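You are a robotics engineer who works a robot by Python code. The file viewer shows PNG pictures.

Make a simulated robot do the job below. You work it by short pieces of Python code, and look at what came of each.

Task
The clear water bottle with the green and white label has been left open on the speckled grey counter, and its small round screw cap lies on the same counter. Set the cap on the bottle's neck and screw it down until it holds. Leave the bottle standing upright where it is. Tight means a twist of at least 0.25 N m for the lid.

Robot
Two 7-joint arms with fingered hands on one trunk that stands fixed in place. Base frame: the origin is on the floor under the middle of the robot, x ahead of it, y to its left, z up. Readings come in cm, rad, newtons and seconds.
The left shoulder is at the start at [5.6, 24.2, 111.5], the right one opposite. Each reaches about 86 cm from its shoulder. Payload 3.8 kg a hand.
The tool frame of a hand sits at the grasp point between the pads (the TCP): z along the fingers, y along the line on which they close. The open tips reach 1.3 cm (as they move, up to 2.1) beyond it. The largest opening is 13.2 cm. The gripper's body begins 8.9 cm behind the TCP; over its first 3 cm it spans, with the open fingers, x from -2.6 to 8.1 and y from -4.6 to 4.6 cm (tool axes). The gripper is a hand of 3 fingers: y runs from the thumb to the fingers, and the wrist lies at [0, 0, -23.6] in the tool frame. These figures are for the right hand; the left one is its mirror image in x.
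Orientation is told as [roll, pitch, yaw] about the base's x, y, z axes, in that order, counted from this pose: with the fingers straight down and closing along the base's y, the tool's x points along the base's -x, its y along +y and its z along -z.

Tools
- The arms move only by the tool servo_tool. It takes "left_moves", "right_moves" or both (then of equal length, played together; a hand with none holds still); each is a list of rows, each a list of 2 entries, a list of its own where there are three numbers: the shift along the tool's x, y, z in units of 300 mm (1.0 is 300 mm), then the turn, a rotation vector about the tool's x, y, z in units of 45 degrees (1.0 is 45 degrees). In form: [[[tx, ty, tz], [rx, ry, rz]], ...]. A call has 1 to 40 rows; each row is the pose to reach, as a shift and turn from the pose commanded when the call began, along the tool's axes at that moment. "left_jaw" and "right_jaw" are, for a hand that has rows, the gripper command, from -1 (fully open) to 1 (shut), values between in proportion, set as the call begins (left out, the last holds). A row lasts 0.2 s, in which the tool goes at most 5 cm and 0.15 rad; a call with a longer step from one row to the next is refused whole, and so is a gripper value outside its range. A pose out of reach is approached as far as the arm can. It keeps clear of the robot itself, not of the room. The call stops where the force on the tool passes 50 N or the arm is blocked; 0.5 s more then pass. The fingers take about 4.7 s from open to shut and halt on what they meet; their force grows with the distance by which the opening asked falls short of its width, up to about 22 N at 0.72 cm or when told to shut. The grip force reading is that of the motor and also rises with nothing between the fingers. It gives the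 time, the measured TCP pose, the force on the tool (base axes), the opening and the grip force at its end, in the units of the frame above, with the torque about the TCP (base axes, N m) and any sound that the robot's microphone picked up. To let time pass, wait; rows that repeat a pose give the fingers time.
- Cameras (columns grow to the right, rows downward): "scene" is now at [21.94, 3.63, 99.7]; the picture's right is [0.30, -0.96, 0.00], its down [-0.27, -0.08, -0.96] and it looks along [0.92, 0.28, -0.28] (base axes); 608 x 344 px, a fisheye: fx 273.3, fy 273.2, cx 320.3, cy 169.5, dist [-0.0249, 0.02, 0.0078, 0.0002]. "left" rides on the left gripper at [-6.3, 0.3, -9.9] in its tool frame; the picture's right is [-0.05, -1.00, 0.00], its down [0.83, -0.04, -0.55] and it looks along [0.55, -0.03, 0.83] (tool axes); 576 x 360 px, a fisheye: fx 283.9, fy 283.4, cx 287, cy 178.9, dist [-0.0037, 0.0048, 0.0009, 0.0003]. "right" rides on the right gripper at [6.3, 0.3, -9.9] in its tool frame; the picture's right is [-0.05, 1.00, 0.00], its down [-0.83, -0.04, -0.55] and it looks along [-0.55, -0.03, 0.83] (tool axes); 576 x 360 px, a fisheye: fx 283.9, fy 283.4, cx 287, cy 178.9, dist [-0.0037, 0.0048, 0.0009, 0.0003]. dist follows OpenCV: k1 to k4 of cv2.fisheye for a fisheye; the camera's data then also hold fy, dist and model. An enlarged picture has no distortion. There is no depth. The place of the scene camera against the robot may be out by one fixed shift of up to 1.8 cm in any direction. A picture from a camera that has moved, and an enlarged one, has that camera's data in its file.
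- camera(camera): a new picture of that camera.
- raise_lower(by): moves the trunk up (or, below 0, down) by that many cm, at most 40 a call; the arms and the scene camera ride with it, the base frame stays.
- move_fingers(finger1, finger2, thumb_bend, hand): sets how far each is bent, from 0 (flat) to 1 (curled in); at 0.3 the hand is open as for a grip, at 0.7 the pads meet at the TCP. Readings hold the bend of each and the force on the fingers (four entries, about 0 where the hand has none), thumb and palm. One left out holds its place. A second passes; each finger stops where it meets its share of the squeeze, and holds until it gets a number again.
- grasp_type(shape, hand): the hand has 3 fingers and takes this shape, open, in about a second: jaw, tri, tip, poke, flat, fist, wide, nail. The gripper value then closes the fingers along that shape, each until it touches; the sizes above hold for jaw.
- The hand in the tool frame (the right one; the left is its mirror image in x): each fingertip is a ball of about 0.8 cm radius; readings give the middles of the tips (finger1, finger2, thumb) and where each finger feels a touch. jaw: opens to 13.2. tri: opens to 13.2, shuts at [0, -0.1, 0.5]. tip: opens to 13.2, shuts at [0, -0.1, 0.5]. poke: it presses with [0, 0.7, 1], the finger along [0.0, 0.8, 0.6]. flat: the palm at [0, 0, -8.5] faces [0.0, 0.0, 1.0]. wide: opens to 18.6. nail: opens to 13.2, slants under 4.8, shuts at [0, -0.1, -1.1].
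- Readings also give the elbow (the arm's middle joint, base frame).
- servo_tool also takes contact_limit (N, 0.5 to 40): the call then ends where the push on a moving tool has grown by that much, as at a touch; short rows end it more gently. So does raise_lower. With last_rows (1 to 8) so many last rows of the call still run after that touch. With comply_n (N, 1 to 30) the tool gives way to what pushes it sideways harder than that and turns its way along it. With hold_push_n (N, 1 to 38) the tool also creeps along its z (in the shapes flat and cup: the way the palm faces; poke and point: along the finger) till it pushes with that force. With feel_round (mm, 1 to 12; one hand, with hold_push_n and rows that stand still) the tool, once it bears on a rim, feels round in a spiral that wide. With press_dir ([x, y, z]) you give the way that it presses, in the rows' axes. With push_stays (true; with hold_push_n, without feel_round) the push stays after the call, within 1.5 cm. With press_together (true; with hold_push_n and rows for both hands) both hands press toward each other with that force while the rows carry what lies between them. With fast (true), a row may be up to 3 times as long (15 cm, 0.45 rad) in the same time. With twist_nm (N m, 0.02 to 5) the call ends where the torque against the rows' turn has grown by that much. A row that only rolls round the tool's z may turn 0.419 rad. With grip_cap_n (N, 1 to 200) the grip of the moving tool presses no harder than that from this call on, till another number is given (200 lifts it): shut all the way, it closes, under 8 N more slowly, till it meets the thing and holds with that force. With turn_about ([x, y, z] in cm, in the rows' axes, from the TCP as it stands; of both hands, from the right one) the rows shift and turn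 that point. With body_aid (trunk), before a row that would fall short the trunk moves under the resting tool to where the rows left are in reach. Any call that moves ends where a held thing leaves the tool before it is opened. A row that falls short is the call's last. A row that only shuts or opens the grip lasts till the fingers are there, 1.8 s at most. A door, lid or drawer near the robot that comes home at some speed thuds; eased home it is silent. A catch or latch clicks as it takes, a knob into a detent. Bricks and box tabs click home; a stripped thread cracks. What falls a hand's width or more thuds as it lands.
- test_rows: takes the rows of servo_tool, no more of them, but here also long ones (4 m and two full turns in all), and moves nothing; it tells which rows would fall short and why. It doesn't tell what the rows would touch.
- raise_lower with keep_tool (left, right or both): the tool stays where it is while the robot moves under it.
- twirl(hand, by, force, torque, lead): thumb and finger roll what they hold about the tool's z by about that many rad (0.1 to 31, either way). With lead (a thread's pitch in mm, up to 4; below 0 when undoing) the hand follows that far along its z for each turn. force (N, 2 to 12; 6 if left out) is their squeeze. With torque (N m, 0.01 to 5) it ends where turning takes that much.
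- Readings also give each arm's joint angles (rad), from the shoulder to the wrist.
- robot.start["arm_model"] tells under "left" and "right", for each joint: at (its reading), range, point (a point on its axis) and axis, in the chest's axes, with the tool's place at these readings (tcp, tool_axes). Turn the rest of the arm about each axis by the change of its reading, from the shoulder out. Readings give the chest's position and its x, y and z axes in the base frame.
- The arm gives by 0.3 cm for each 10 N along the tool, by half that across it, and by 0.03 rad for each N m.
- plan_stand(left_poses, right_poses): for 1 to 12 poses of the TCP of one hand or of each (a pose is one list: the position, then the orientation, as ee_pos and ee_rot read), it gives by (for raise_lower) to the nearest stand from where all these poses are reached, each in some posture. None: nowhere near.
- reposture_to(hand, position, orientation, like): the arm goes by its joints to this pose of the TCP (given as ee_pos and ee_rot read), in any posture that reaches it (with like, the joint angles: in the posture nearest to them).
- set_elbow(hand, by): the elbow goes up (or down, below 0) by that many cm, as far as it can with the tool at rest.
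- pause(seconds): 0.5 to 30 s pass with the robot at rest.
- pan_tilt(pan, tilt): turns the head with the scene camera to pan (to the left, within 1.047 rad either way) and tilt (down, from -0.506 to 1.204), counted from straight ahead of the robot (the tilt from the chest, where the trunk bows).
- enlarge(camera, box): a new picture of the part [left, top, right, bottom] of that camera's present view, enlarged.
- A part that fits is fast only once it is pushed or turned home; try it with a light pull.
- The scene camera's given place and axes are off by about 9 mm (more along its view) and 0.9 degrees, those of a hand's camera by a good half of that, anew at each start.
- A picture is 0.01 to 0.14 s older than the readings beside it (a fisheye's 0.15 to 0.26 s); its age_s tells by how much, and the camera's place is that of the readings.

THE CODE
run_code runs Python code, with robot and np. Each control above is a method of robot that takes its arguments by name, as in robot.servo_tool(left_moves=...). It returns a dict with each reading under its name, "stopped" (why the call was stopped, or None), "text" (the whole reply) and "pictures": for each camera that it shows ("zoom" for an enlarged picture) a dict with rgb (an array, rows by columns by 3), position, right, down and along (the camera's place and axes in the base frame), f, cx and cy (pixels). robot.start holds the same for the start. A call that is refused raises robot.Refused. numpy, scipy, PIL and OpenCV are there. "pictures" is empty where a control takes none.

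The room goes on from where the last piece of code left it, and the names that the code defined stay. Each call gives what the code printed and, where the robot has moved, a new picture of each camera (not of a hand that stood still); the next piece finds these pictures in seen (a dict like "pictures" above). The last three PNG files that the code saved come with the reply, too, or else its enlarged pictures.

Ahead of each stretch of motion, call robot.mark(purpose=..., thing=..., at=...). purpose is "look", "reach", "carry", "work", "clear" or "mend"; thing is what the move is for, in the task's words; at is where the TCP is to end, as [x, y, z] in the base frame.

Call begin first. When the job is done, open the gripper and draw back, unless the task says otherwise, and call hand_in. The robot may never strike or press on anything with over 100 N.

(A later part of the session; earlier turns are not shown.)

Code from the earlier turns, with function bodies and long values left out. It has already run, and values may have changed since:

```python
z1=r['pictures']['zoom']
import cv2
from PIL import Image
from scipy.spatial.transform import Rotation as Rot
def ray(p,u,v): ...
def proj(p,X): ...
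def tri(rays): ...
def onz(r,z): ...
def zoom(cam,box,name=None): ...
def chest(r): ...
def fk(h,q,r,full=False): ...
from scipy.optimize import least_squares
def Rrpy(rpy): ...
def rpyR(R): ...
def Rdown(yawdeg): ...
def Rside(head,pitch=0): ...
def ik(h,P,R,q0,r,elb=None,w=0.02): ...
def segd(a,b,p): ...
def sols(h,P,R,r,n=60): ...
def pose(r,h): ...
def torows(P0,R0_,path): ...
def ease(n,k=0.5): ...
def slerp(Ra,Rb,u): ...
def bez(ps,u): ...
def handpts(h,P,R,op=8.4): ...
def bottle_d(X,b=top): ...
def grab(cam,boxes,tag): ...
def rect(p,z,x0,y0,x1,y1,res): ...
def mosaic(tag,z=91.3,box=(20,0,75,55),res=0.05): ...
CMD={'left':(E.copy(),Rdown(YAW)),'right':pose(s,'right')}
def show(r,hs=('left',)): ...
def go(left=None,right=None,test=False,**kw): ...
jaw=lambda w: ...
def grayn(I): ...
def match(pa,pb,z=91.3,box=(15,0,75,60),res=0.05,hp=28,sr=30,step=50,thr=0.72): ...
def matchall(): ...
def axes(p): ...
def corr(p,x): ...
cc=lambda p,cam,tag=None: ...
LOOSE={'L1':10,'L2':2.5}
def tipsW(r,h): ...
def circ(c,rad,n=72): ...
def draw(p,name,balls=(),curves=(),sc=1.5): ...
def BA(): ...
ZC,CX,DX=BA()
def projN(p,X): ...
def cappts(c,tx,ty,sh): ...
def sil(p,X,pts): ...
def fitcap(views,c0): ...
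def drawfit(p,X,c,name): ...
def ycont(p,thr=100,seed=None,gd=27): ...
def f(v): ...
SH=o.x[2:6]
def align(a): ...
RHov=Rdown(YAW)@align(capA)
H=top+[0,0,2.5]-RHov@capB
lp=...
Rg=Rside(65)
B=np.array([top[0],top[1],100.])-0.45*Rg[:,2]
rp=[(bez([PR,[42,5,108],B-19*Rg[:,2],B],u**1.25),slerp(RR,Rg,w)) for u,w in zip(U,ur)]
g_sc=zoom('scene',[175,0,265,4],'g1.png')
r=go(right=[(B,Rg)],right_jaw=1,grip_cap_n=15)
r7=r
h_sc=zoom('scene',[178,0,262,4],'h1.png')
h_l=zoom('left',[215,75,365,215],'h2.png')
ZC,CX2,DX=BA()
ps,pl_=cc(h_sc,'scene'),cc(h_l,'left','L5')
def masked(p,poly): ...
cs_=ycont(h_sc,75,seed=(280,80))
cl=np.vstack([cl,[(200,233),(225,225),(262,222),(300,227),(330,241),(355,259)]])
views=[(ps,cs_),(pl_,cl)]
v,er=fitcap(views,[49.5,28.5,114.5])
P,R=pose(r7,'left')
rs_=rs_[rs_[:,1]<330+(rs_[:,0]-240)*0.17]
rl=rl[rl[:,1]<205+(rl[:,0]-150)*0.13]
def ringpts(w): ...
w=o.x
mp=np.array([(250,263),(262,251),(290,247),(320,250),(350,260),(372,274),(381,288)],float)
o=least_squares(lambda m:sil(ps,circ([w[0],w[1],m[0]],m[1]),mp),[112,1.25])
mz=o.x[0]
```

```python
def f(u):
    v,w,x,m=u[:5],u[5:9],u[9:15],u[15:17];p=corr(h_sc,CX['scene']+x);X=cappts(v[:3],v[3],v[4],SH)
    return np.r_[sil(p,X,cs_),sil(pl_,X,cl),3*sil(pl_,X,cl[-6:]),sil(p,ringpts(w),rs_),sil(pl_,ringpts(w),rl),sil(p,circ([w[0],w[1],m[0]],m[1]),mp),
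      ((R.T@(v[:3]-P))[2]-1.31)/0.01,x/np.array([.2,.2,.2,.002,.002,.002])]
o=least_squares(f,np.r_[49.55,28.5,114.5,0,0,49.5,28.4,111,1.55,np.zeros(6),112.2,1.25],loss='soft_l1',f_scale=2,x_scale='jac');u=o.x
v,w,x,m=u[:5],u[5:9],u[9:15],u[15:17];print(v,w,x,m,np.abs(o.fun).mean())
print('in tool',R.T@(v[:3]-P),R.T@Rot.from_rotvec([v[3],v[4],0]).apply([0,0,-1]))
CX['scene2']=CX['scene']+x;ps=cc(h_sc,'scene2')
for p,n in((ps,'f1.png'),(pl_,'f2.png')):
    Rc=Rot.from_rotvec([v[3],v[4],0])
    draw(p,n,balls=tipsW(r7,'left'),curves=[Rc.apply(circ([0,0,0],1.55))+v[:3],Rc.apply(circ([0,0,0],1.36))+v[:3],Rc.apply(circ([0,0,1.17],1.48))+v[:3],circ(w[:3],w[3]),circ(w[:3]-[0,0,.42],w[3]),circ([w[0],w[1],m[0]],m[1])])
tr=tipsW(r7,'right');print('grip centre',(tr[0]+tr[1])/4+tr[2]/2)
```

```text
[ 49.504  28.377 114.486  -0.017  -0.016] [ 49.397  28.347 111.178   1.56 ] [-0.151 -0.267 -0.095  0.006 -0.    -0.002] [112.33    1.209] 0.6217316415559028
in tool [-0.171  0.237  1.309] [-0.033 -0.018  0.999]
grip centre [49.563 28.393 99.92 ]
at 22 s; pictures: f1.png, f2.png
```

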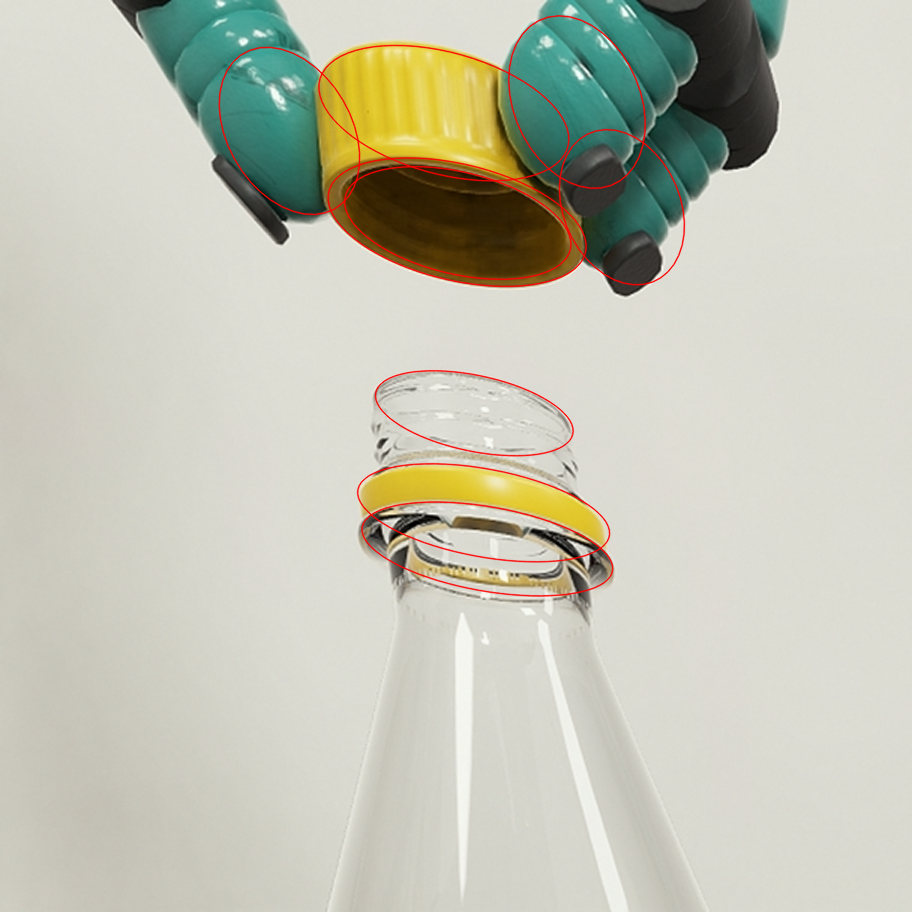

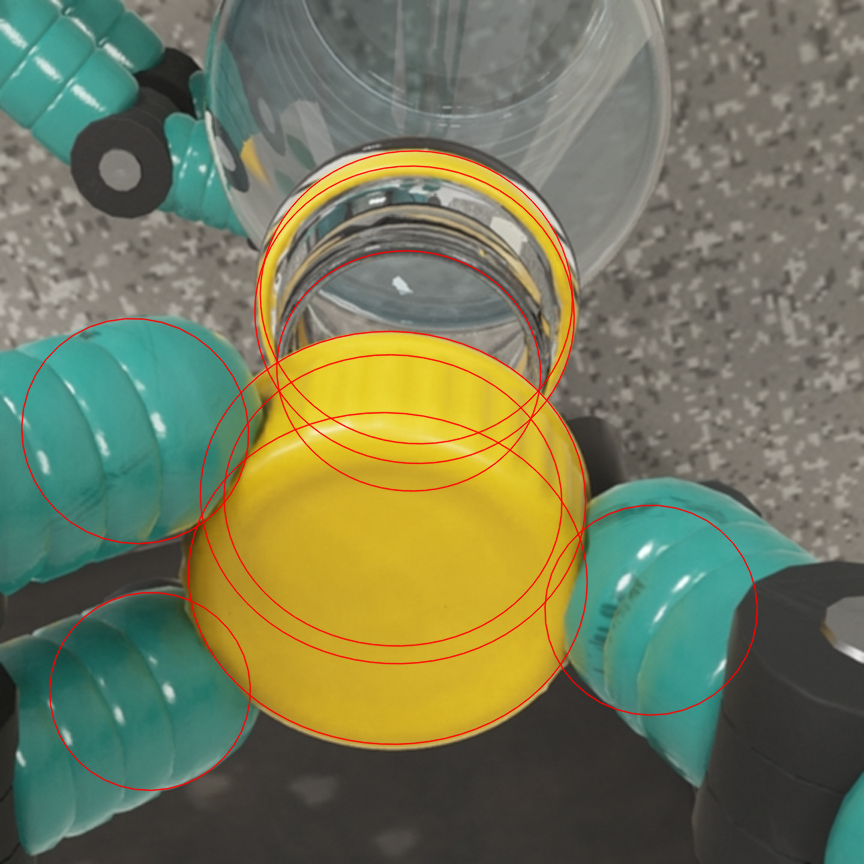

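```python
print(H)
d=np.array([-0.10,-0.06,0])
path=[(H+d*min(1,dz/1.4)-[0,0,dz],RHov) for dz in(0.4,0.9,1.4,1.8,2.1,2.3,2.5,2.65,2.8,2.95,3.1,3.25)]
robot.mark(purpose='carry',thing='screw cap',at=[float(x) for x in path[-2][0]])
r=go(left=path,contact_limit=3);show(r,('left','right'))
r8=r
i_sc=zoom('scene',[183,0,257,4],'h1.png');i_l=zoom('left',[215,75,365,215],'h2.png')
```

```text
[ 49.508  28.607 115.806]
t 25.3 stopped stopped in row 12 (left hand): the force on the tool changed by as much as was asked; the commanded pose now lies on the row's line, as far along as the tool got
  left ee_pos [49.39, 28.57, 112.98]
  left ee_rot [0.04, 0.039, -2.707]
  left wrist_force [0.5, -0.5, 0.0]
  left moment [0.06, 0.06, -0.01]
  left opening 2.4
  left finger_force 22.1
  left finger forces [11.1, 11.4, 0.1, 0.0, 20.0, 0.1]
  left fingertips [[-1.21, 2.0, 0.47], [1.15, 1.95, 0.38], [-0.09, -1.92, 0.41]]
  left joint angles [2.672, 1.382, -1.984, 1.611, -1.009, 1.599, 2.648]
  left elbow [23.23, 44.87, 132.46]
  right ee_pos [49.36, 27.95, 99.93]
  right ee_rot [1.66, 1.569, -0.344]
  right wrist_force [0.9, 0.0, 0.6]
  right moment [-0.03, -0.06, -0.05]
  right opening 5.49
  right finger_force 14.8
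  right finger forces [7.0, 6.9, 0.0, 0.0, 13.3, 0.0]
  right fingertips [[1.23, 3.56, 0.52], [-1.19, 3.57, 0.54], [-0.04, -3.57, 0.4]]
  right joint angles [1.169, 0.143, -0.824, 1.658, 0.328, -0.447, 1.941]
  right elbow [30.11, -19.96, 89.91]
  > left_touch: [[-0.95, 1.54, 0.33], [0.94, 1.53, 0.41], [-0.01, -1.33, 0.27]]
  > right_touch: [[1.21, 2.99, 0.63], [-1.12, 2.95, 0.62], [0.02, -3.03, 0.3]]
  > left joints allow a turn about the tool's z of: [5.76, -0.349]
  > chest position: [2.53, 0.08, 112.33]
  > stopped in row 12 (left hand): the force on the tool changed by as much as was asked; the commanded pose now lies on the row's line, as far along as the tool got
at 25 s; pictures: scene, right, left, h1.png, h2.png
```

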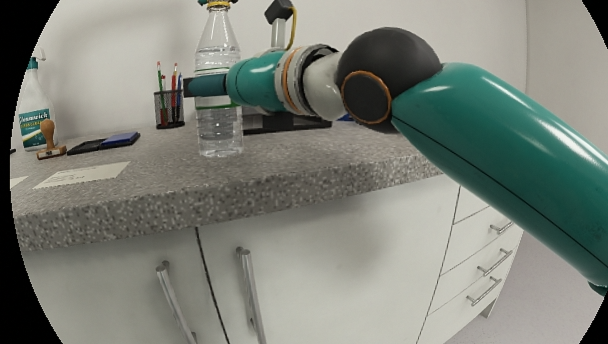

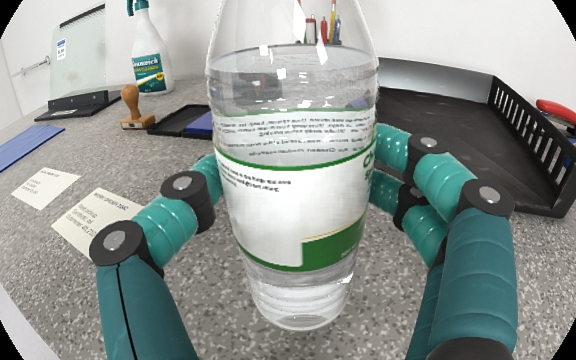

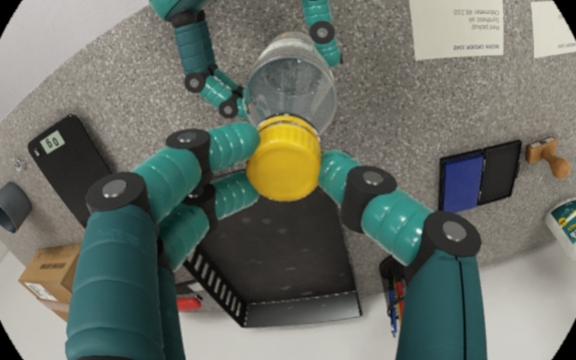

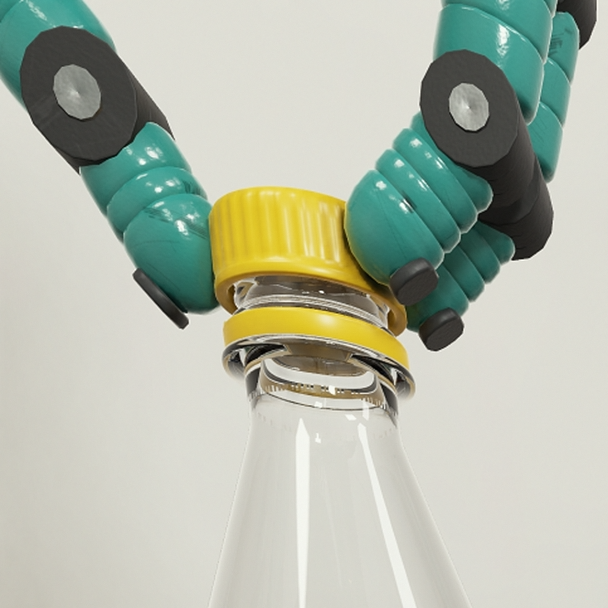

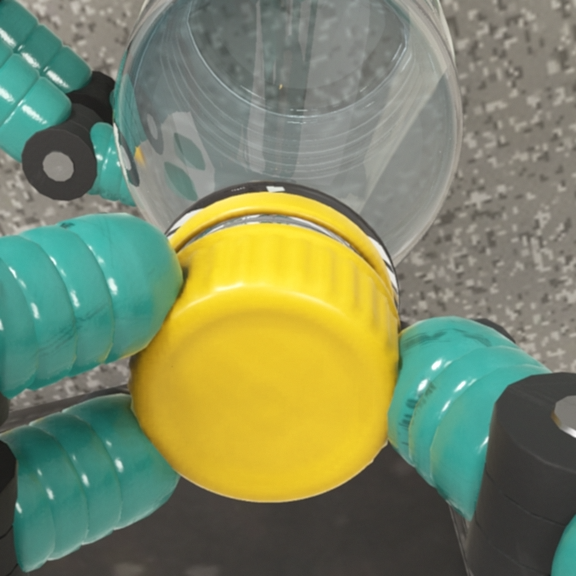

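```python
def capring(r,zs,zl,v,w,names=('f1.png','f2.png')):
    for p,n in((cc(zs,'scene2'),names[0]),(cc(zl,'left','L5'),names[1])):
        Rc=Rot.from_rotvec([v[3],v[4],0])
        draw(p,n,curves=[Rc.apply(circ([0,0,0],1.55))+v[:3],Rc.apply(circ([0,0,1.17],1.48))+v[:3],circ(w[:3],w[3]),circ(w[:3]-[0,0,.42],w[3])])
ps,pl_=cc(i_sc,'scene2'),cc(i_l,'left','L5')
c1=np.array([(210,215),(216,201),(232,191),(262,186),(295,187),(325,194),(343,201),(214,285),(218,303)],float)
c2=ycont(i_l,90,seed=(260,380));c2=c2[c2[:,1]>300];c2=np.vstack([c2,[(200,238),(230,226),(265,222),(300,226),(335,240),(365,262)]])
v,er=fitcap([(ps,np.repeat(c1,5,0)),(pl_,c2)],[49.4,28.35,111.7]);print(v,er,'ring',w)
capring(r8,i_sc,i_l,v,w)
P8,R8=CMD['left']
def screw(P0,R0_,c,angs,dz=0):
    C=P0+R0_@np.array(c);out=[]
    for a in angs:
        Q=Rot.from_rotvec([0,0,-a]).as_matrix();out.append((C+Q@(P0-C)-[0,0,dz*a/(2*np.pi)],Q@R0_))
    return out
st=np.r_[0.06,0.11,np.full(35,0.146),0.11,0.06];angs=np.cumsum(st);print(angs[-1])
sp=screw(P8,R8,[-0.04,0.19,0.4],angs)
print(go(left=sp,test=True))
```

```text
[ 49.427  28.577 111.754  -0.082  -0.043] 1.6026868188993029 ring [ 49.397  28.347 111.178   1.56 ]
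5.4499999999999975
every row is in reach
left fingertips at the last pose, as now bent (base frame): [[50.9, 26.7, 112.5], [51.6, 29.0, 112.6], [47.5, 29.0, 112.3]]
at 25 s; pictures: scene, f1.png, f2.png
```

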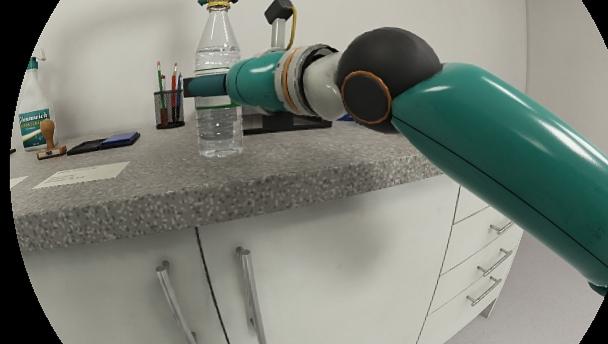

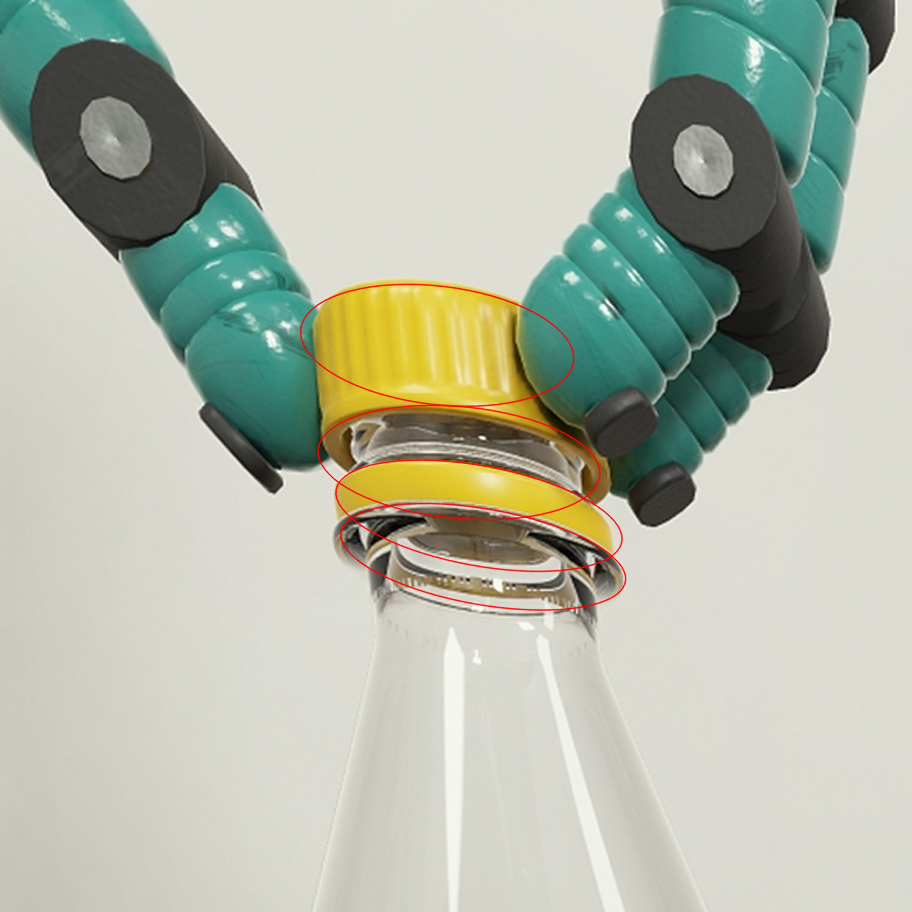

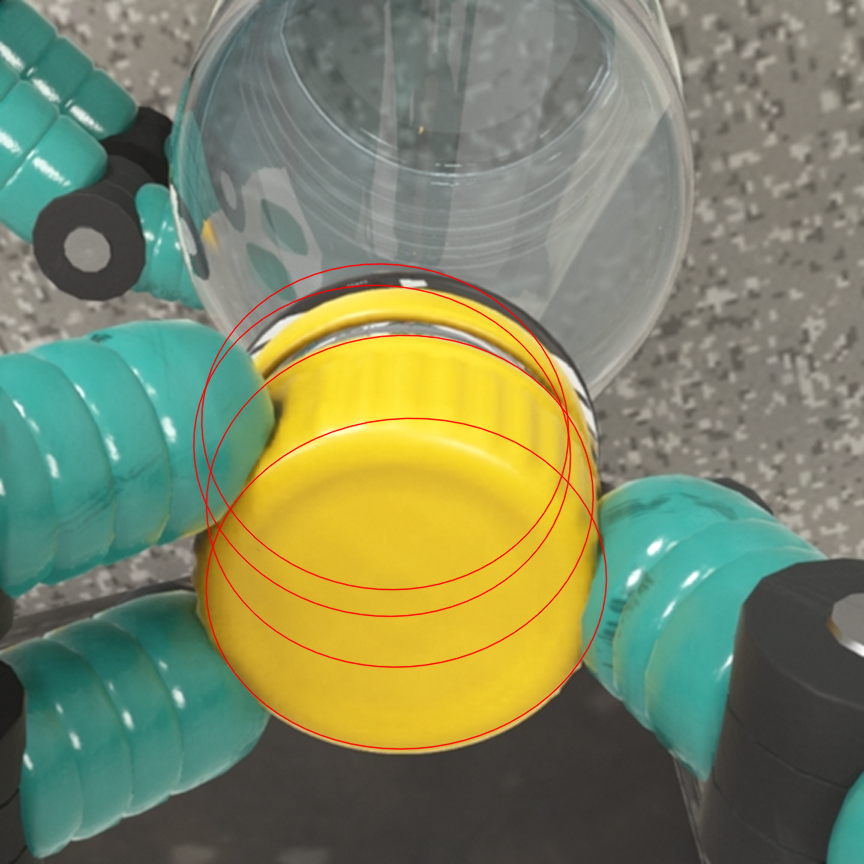

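```python
def upright(p,c,half=3.2,n=800):
    d=np.array(c)-p['position'];d[2]=0;d/=np.linalg.norm(d);e=np.array([d[1],-d[0],0])
    a=np.linspace(-half,half,n);A_,B_=np.meshgrid(a,-a);X=np.array(c)+A_[...,None]*e+B_[...,None]*np.array([0,0,1.])
    U=projN(p,X.reshape(-1,3)).reshape(n,n,2).astype('f4');I=cv2.remap(p['rgb'],U[...,0],U[...,1],cv2.INTER_CUBIC)
    J=I.copy()
    for k in np.arange(-3,3.1,0.5):
        i=int((k+half)/(2*half)*(n-1));J[i]=(0,0,255);J[:,i]=(0,0,255)
    return (0.7*I+0.3*J).astype('u1')
Image.fromarray(np.hstack([upright(cc(h_sc,'scene2'),[49.45,28.45,113]),upright(cc(i_sc,'scene2'),[49.45,28.45,112])])).save('u.png')
```

```text
at 25 s; pictures: u.png
```

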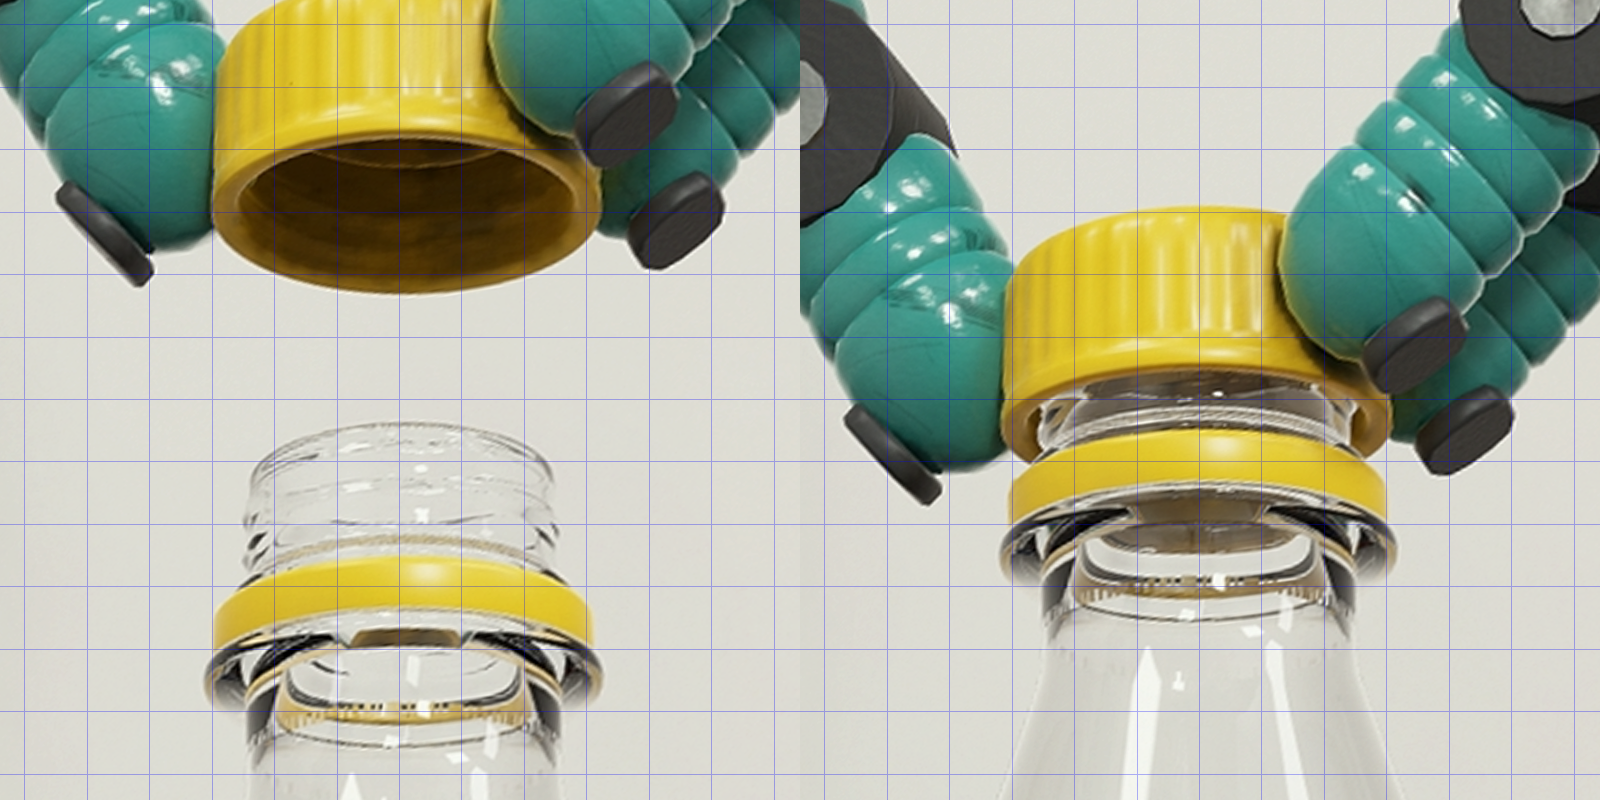

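```python
robot.mark(purpose='work',thing='screw cap',at=[float(x) for x in sp[-1][0]-[0,0,0.25]])
r=go(left=sp,hold_push_n=4,twist_nm=0.25);show(r,('left','right'))
r9=r
j_sc=zoom('scene',[183,0,257,4]);j_l=zoom('left',[215,75,365,215],'h2.png')
Image.fromarray(np.hstack([upright(cc(i_sc,'scene2'),[49.45,28.45,112]),upright(cc(j_sc,'scene2'),[49.45,28.45,112])])).save('u.png')
```

```text
t 32.6 stopped stopped in row 34 (left hand): the torque grew by the amount asked; the commanded pose is now the measured one
  left ee_pos [49.31, 28.19, 112.62]
  left ee_rot [0.04, 0.027, -1.048]
  left wrist_force [-0.3, -1.1, 0.0]
  left moment [-0.02, 0.02, 0.14]
  left opening 2.4
  left finger_force 22.3
  left finger forces [10.4, 12.6, 0.0, 0.0, 21.1, 0.0]
  left fingertips [[-1.17, 2.06, 0.47], [1.15, 1.95, 0.38], [-0.09, -1.92, 0.41]]
  left joint angles [2.162, 1.351, -1.255, 1.6, -1.241, 1.909, -1.827]
  left elbow [27.77, 45.53, 125.92]
  right ee_pos [49.4, 27.96, 99.94]
  right ee_rot [1.773, 1.571, -0.243]
  right wrist_force [0.1, 1.0, 0.6]
  right moment [0.03, 0.03, -0.17]
  right opening 5.48
  right finger_force 15.4
  right finger forces [6.6, 6.7, 0.0, 0.0, 13.7, 0.0]
  right fingertips [[1.15, 3.46, 0.48], [-1.19, 3.5, 0.52], [-0.02, -3.69, 0.42]]
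  right joint angles [1.159, 0.129, -0.815, 1.662, 0.307, -0.459, 1.941]
  right elbow [29.66, -19.97, 89.69]
  > left_touch: [[-0.84, 1.55, 0.4], [0.93, 1.5, 0.45], [0.01, -1.28, 0.25]]
  > right_touch: [[1.28, 2.98, 0.59], [-1.21, 2.95, 0.6], [-0.05, -3.16, 0.34]]
  > left joints allow a turn about the tool's z of: [1.222, -4.887]
  > chest position: [2.54, 0.07, 112.33]
  > stopped in row 34 (left hand): the torque grew by the amount asked; the commanded pose is now the measured one
at 33 s; pictures: scene, right, left, h2.png, u.png
```

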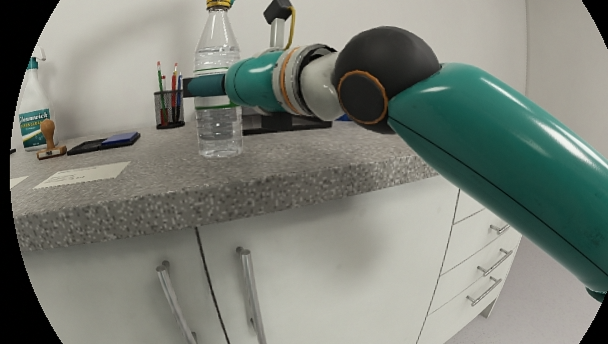

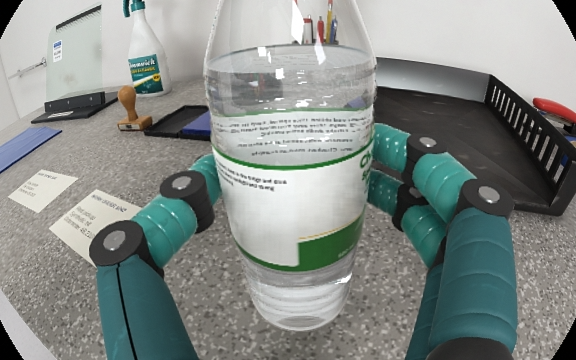

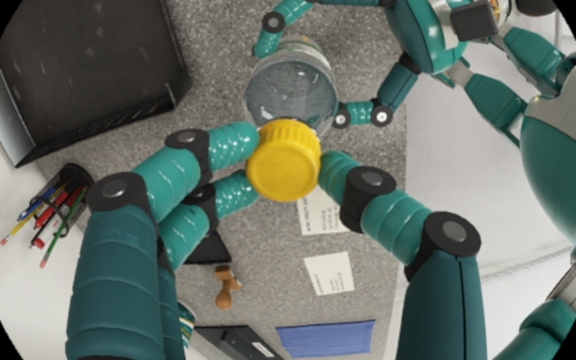

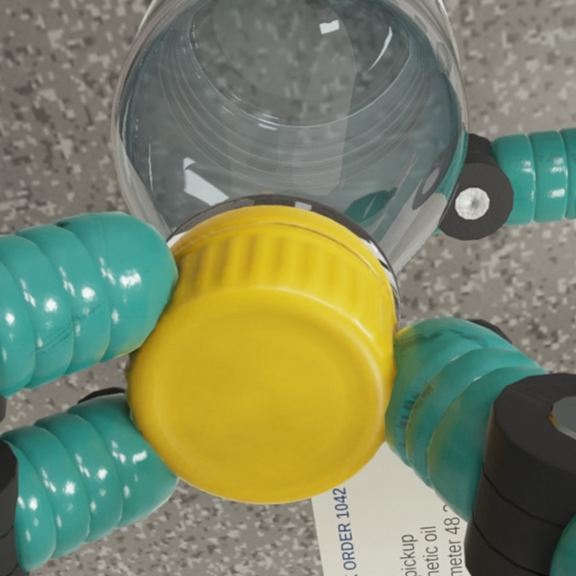

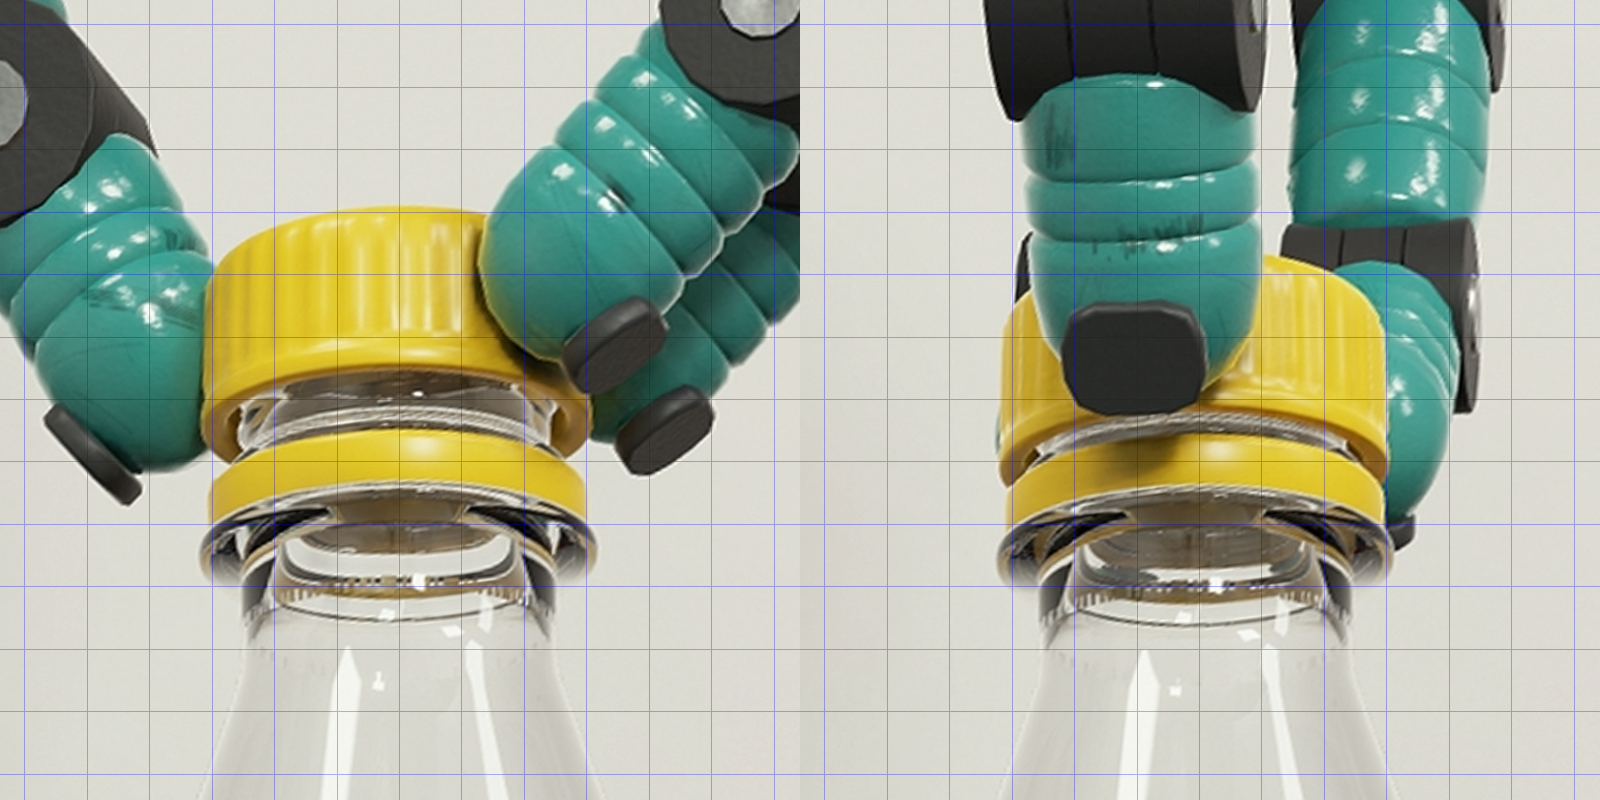

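```python
P9,R9=CMD['left']
sp2=screw(P9,R9,[-0.04,0.19,0.4],np.arange(1,15)*0.025)
robot.mark(purpose='work',thing='screw cap',at=[float(x) for x in sp2[-1][0]])
r=go(left=sp2,hold_push_n=3,twist_nm=0.22);show(r,('left','right'))
r10=r
k_sc=zoom('scene',[183,0,257,4]);k_l=zoom('left',[215,75,365,215],'h2.png')
Image.fromarray(np.hstack([upright(cc(j_sc,'scene2'),[49.45,28.45,112]),upright(cc(k_sc,'scene2'),[49.45,28.45,112])])).save('u.png')
```

```text
t 34.6 stopped stopped in row 6 (left hand): the torque grew by the amount asked; the commanded pose is now the measured one
  left ee_pos [49.28, 28.18, 112.61]
  left ee_rot [0.037, 0.026, -1.149]
  left wrist_force [-0.4, -0.9, 1.6]
  left moment [-0.02, 0.02, 0.28]
  left opening 2.4
  left finger_force 21.6
  left finger forces [10.7, 14.2, 0.0, 0.0, 22.2, 0.1]
  left fingertips [[-1.17, 2.06, 0.47], [1.19, 1.87, 0.33], [-0.09, -1.92, 0.41]]
  left joint angles [2.15, 1.353, -1.239, 1.606, -1.244, 1.911, -1.925]
  left elbow [27.51, 45.58, 125.53]
  right ee_pos [49.4, 27.97, 99.94]
  right ee_rot [-0.763, 1.571, -2.795]
  right wrist_force [-0.8, 0.9, -0.5]
  right moment [-0.02, 0.06, -0.25]
  right opening 5.48
  right finger_force 14.4
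  right finger forces [6.9, 6.9, 0.1, 0.0, 14.8, 0.1]
  right fingertips [[1.15, 3.46, 0.48], [-1.19, 3.5, 0.52], [-0.02, -3.69, 0.42]]
  right joint angles [1.147, 0.115, -0.806, 1.665, 0.284, -0.475, 1.943]
  right elbow [29.38, -19.72, 89.58]
  > left_touch: [[-0.88, 1.67, 0.48], [0.96, 1.5, 0.41], [0.04, -1.28, 0.3]]
  > right_touch: [[1.13, 2.94, 0.58], [-1.27, 2.98, 0.49], [0.02, -3.12, 0.34]]
  > left joints allow a turn about the tool's z of: [1.047, -5.061]
  > chest position: [2.53, 0.08, 112.33]
  > stopped in row 6 (left hand): the torque grew by the amount asked; the commanded pose is now the measured one
at 35 s; pictures: scene, right, left, h2.png, u.png
```

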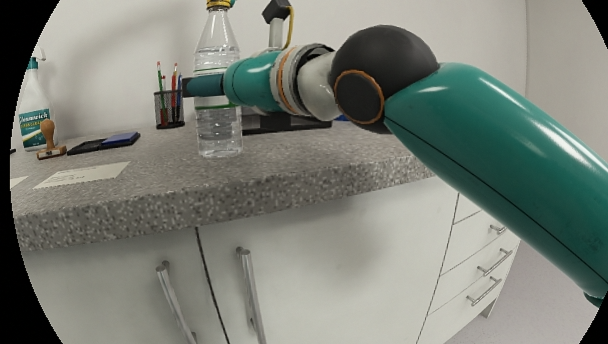

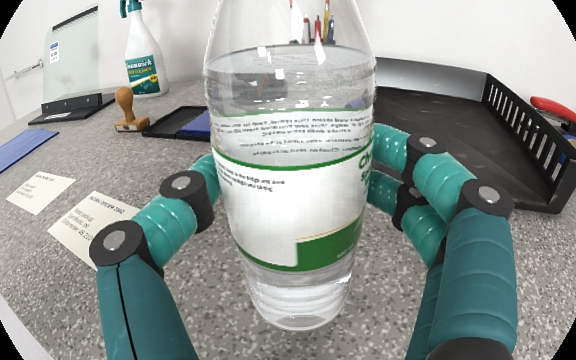

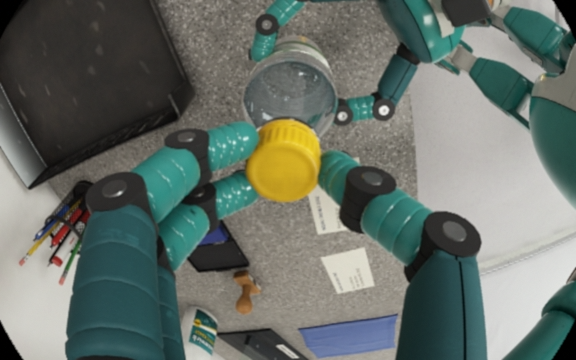

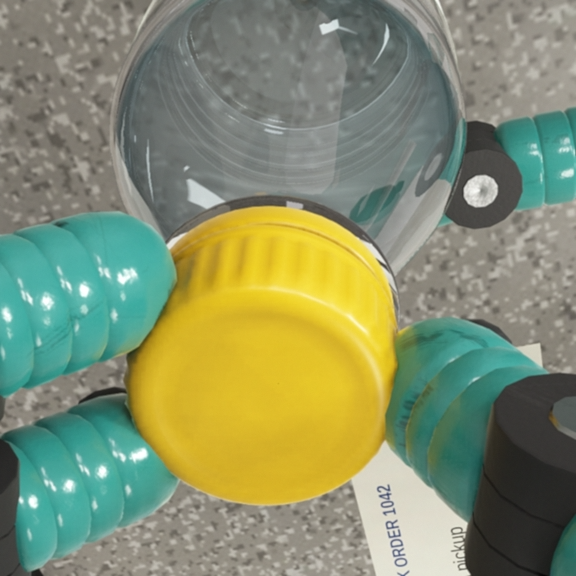

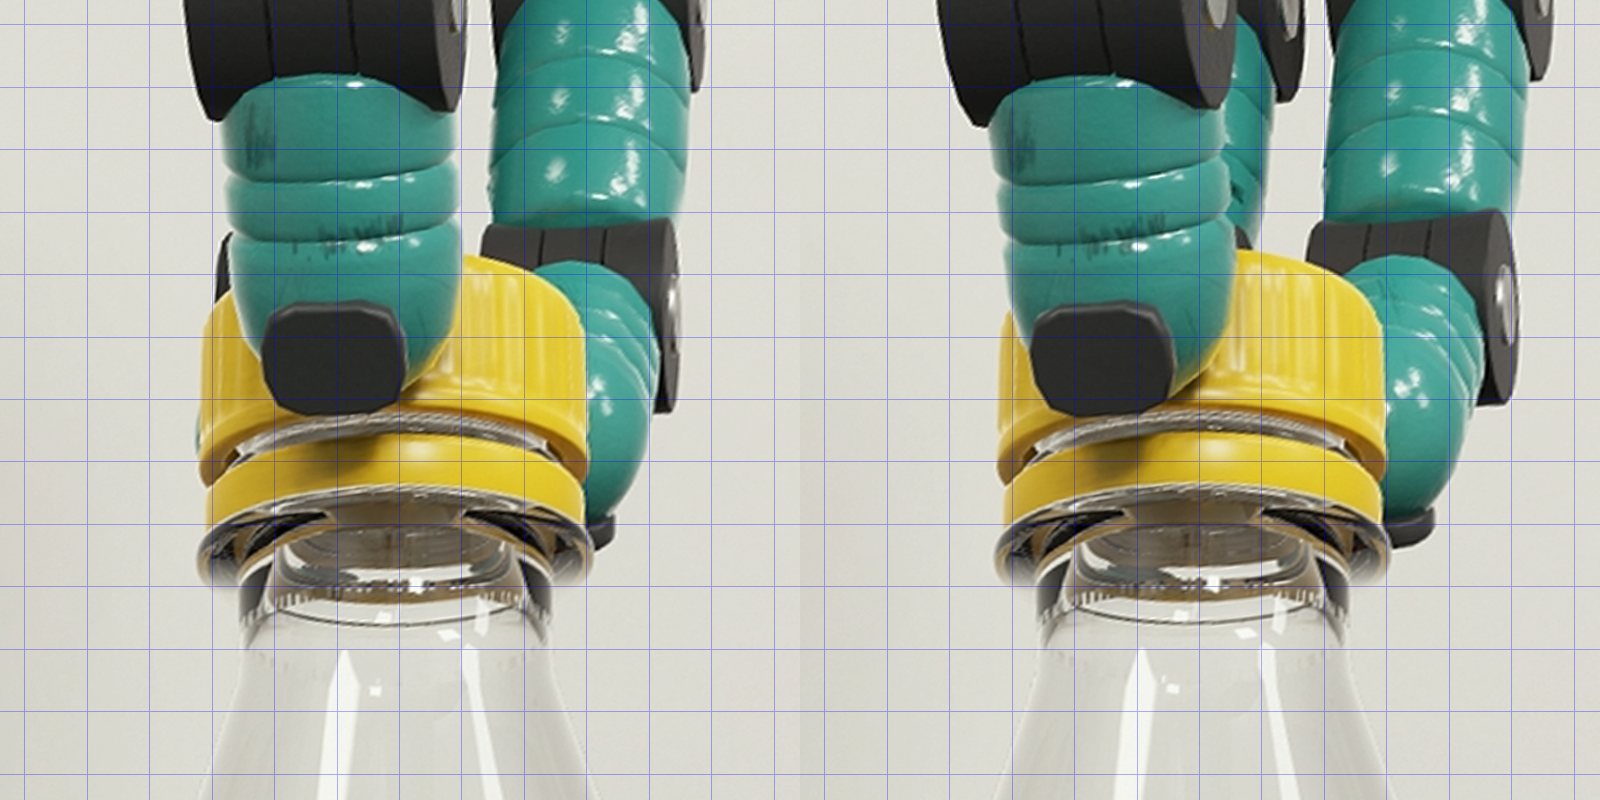

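```python
P10,R10=CMD['left']
EL=P10+np.array([-3,2,11.])
lp=[(P10,R10)]*2+[(bez([P10,P10+[0,0,6],EL],u),R10) for u in ease(9,1.0)]
t=go(left=lp,test=True);print(t)
if t.startswith('every'):
    robot.mark(purpose='clear',thing='screw cap',at=[float(x) for x in EL])
    r=go(left=lp,left_jaw=jaw(8));show(r,('left','right'))
    m_sc=zoom('scene',[183,0,257,4])
    Image.fromarray(upright(cc(m_sc,'scene2'),[49.45,28.45,112])).save('u.png')
```

```text
every row is in reach
left fingertips at the last pose, as now bent (base frame): [[48.6, 30.0, 123.1], [47.5, 32.2, 123.2], [44.5, 29.5, 123.0]]
t 38.3 stopped None
  left ee_pos [46.28, 30.14, 123.47]
  left ee_rot [0.04, 0.027, -1.159]
  left wrist_force [0.0, -0.1, -0.6]
  left moment [0.0, 0.0, -0.03]
  left opening 7.8
  left finger_force 0.1
  left finger forces [0.1, 0.1, 0.0, 0.0, 0.0, 0.1]
  left fingertips [[-1.25, 4.8, 0.57], [1.24, 4.76, 0.46], [0.01, -4.91, 0.37]]
  left joint angles [2.628, 1.353, -1.632, 1.414, -1.066, 2.009, -2.075]
  left elbow [23.44, 43.86, 133.09]
  right ee_pos [49.4, 27.95, 99.93]
  right ee_rot [-1.988, 1.57, 2.274]
  right wrist_force [-0.8, -1.1, -0.7]
  right moment [0.01, -0.04, 0.02]
  right opening 5.48
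  right finger_force 15.3
  right finger forces [7.2, 7.2, 0.0, 0.1, 14.2, 0.1]
  right fingertips [[1.15, 3.46, 0.48], [-1.19, 3.5, 0.52], [-0.02, -3.67, 0.34]]
  right joint angles [1.152, 0.126, -0.813, 1.662, 0.3, -0.463, 1.941]
  right elbow [29.62, -19.95, 89.81]
  > right_touch: [[1.32, 3.06, 0.6], [-1.19, 3.03, 0.64], [-0.03, -3.01, 0.36]]
  > left joints allow a turn about the tool's z of: [0.873, -5.061]
  > chest position: [2.56, 0.1, 112.31]
at 38 s; pictures: scene, right, left, u.png
```

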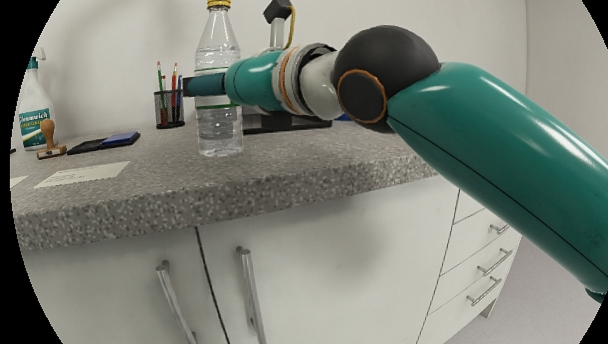

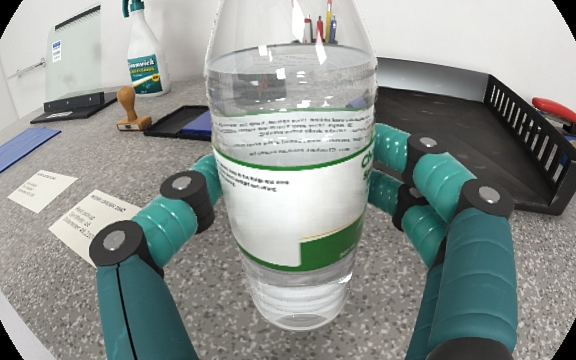

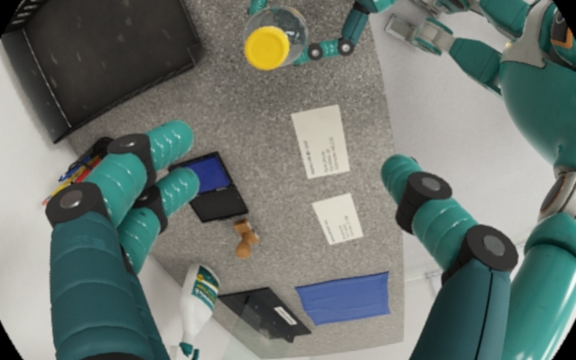

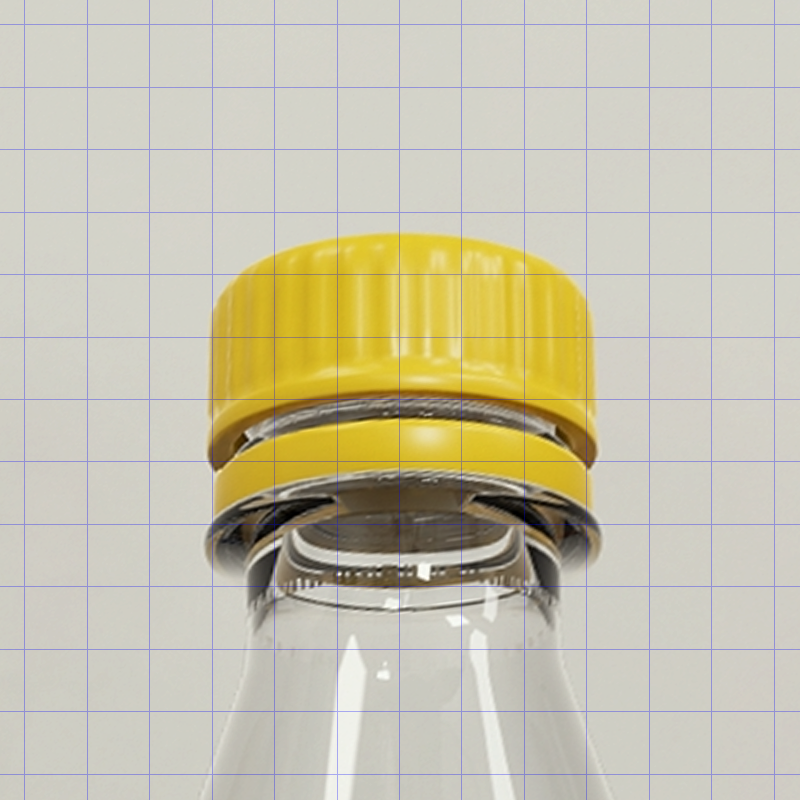

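```python
ER=B-14*Rg[:,2]+np.array([0,0,1.5])
rp=[(B,Rg)]*3+[(B+(ER-B)*u,Rg) for u in ease(10,1.0)]
t=go(right=rp,test=True);print(t)
if t.startswith('every'):
    robot.mark(purpose='clear',thing='water bottle',at=[float(x) for x in ER])
    r=go(right=rp,right_jaw=-1);show(r,('right',))
    n_sc=zoom('scene',[150,0,350,170])
    Image.fromarray(np.hstack([z1['rgb'],n_sc['rgb']])).save('final.png')
    n_r=zoom('right',[230,0,350,4],'final_r.png')
```

```text
every row is in reach
right fingertips at the last pose, as now bent (base frame): [[46.6, 14.3, 102.7], [46.6, 14.3, 100.3], [40.2, 17.3, 101.6]]
t 42.8 stopped None
  right ee_pos [43.35, 15.34, 101.62]
  right ee_rot [-0.944, 1.571, -2.965]
  right wrist_force [0.6, -0.6, 0.3]
  right moment [0.0, 0.0, 0.0]
  right opening 13.08
  right finger_force 0.1
  right finger forces [0.0, 0.0, 0.0, 0.1, 0.0, 0.0]
  right fingertips [[1.17, 7.39, 0.5], [-1.13, 7.34, 0.54], [-0.03, -7.56, 0.41]]
  right joint angles [0.939, 0.426, -0.747, 2.183, 0.367, -0.625, 1.96]
  right elbow [25.87, -31.41, 86.94]
  > right joints allow a turn about the tool's z of: [1.92, -6.283]
  > chest position: [2.57, -0.06, 112.3]
at 43 s; pictures: scene, right, final.png, final_r.png
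```

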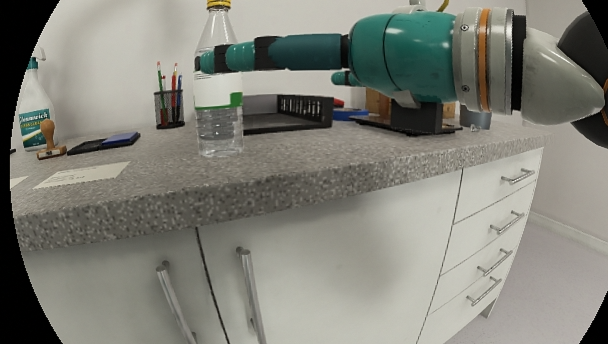

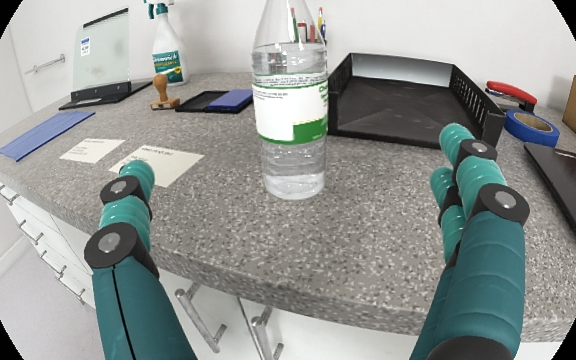

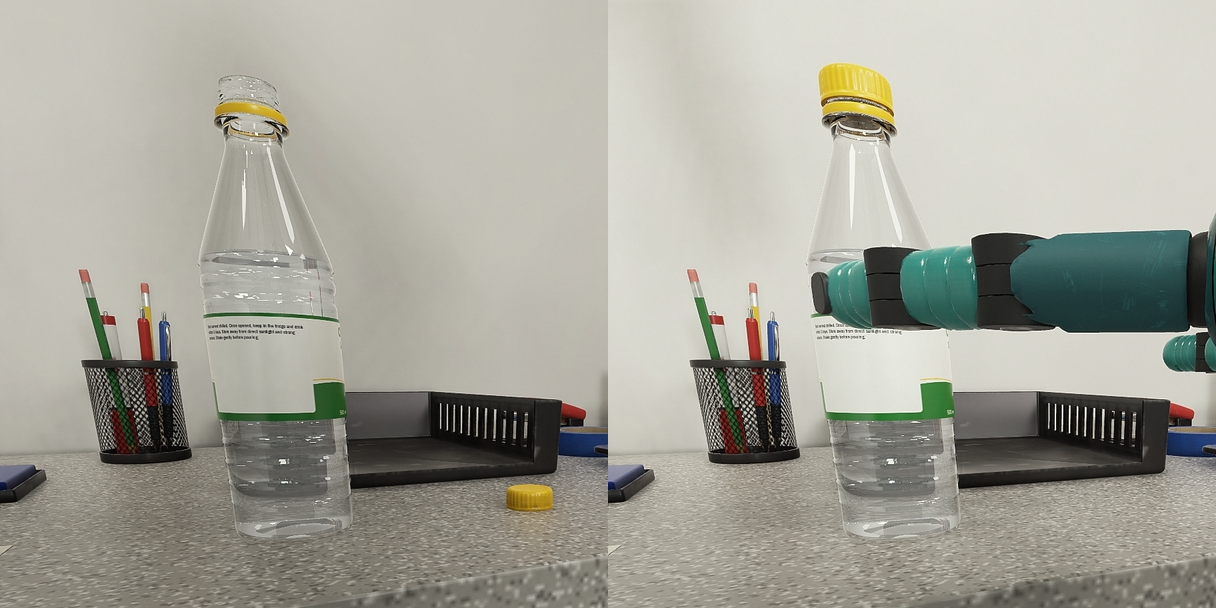

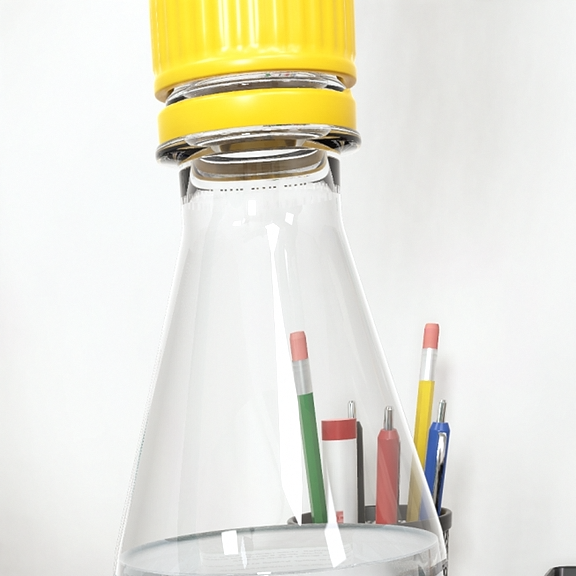

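Request:
hand_in()

```text
Handed in.
```

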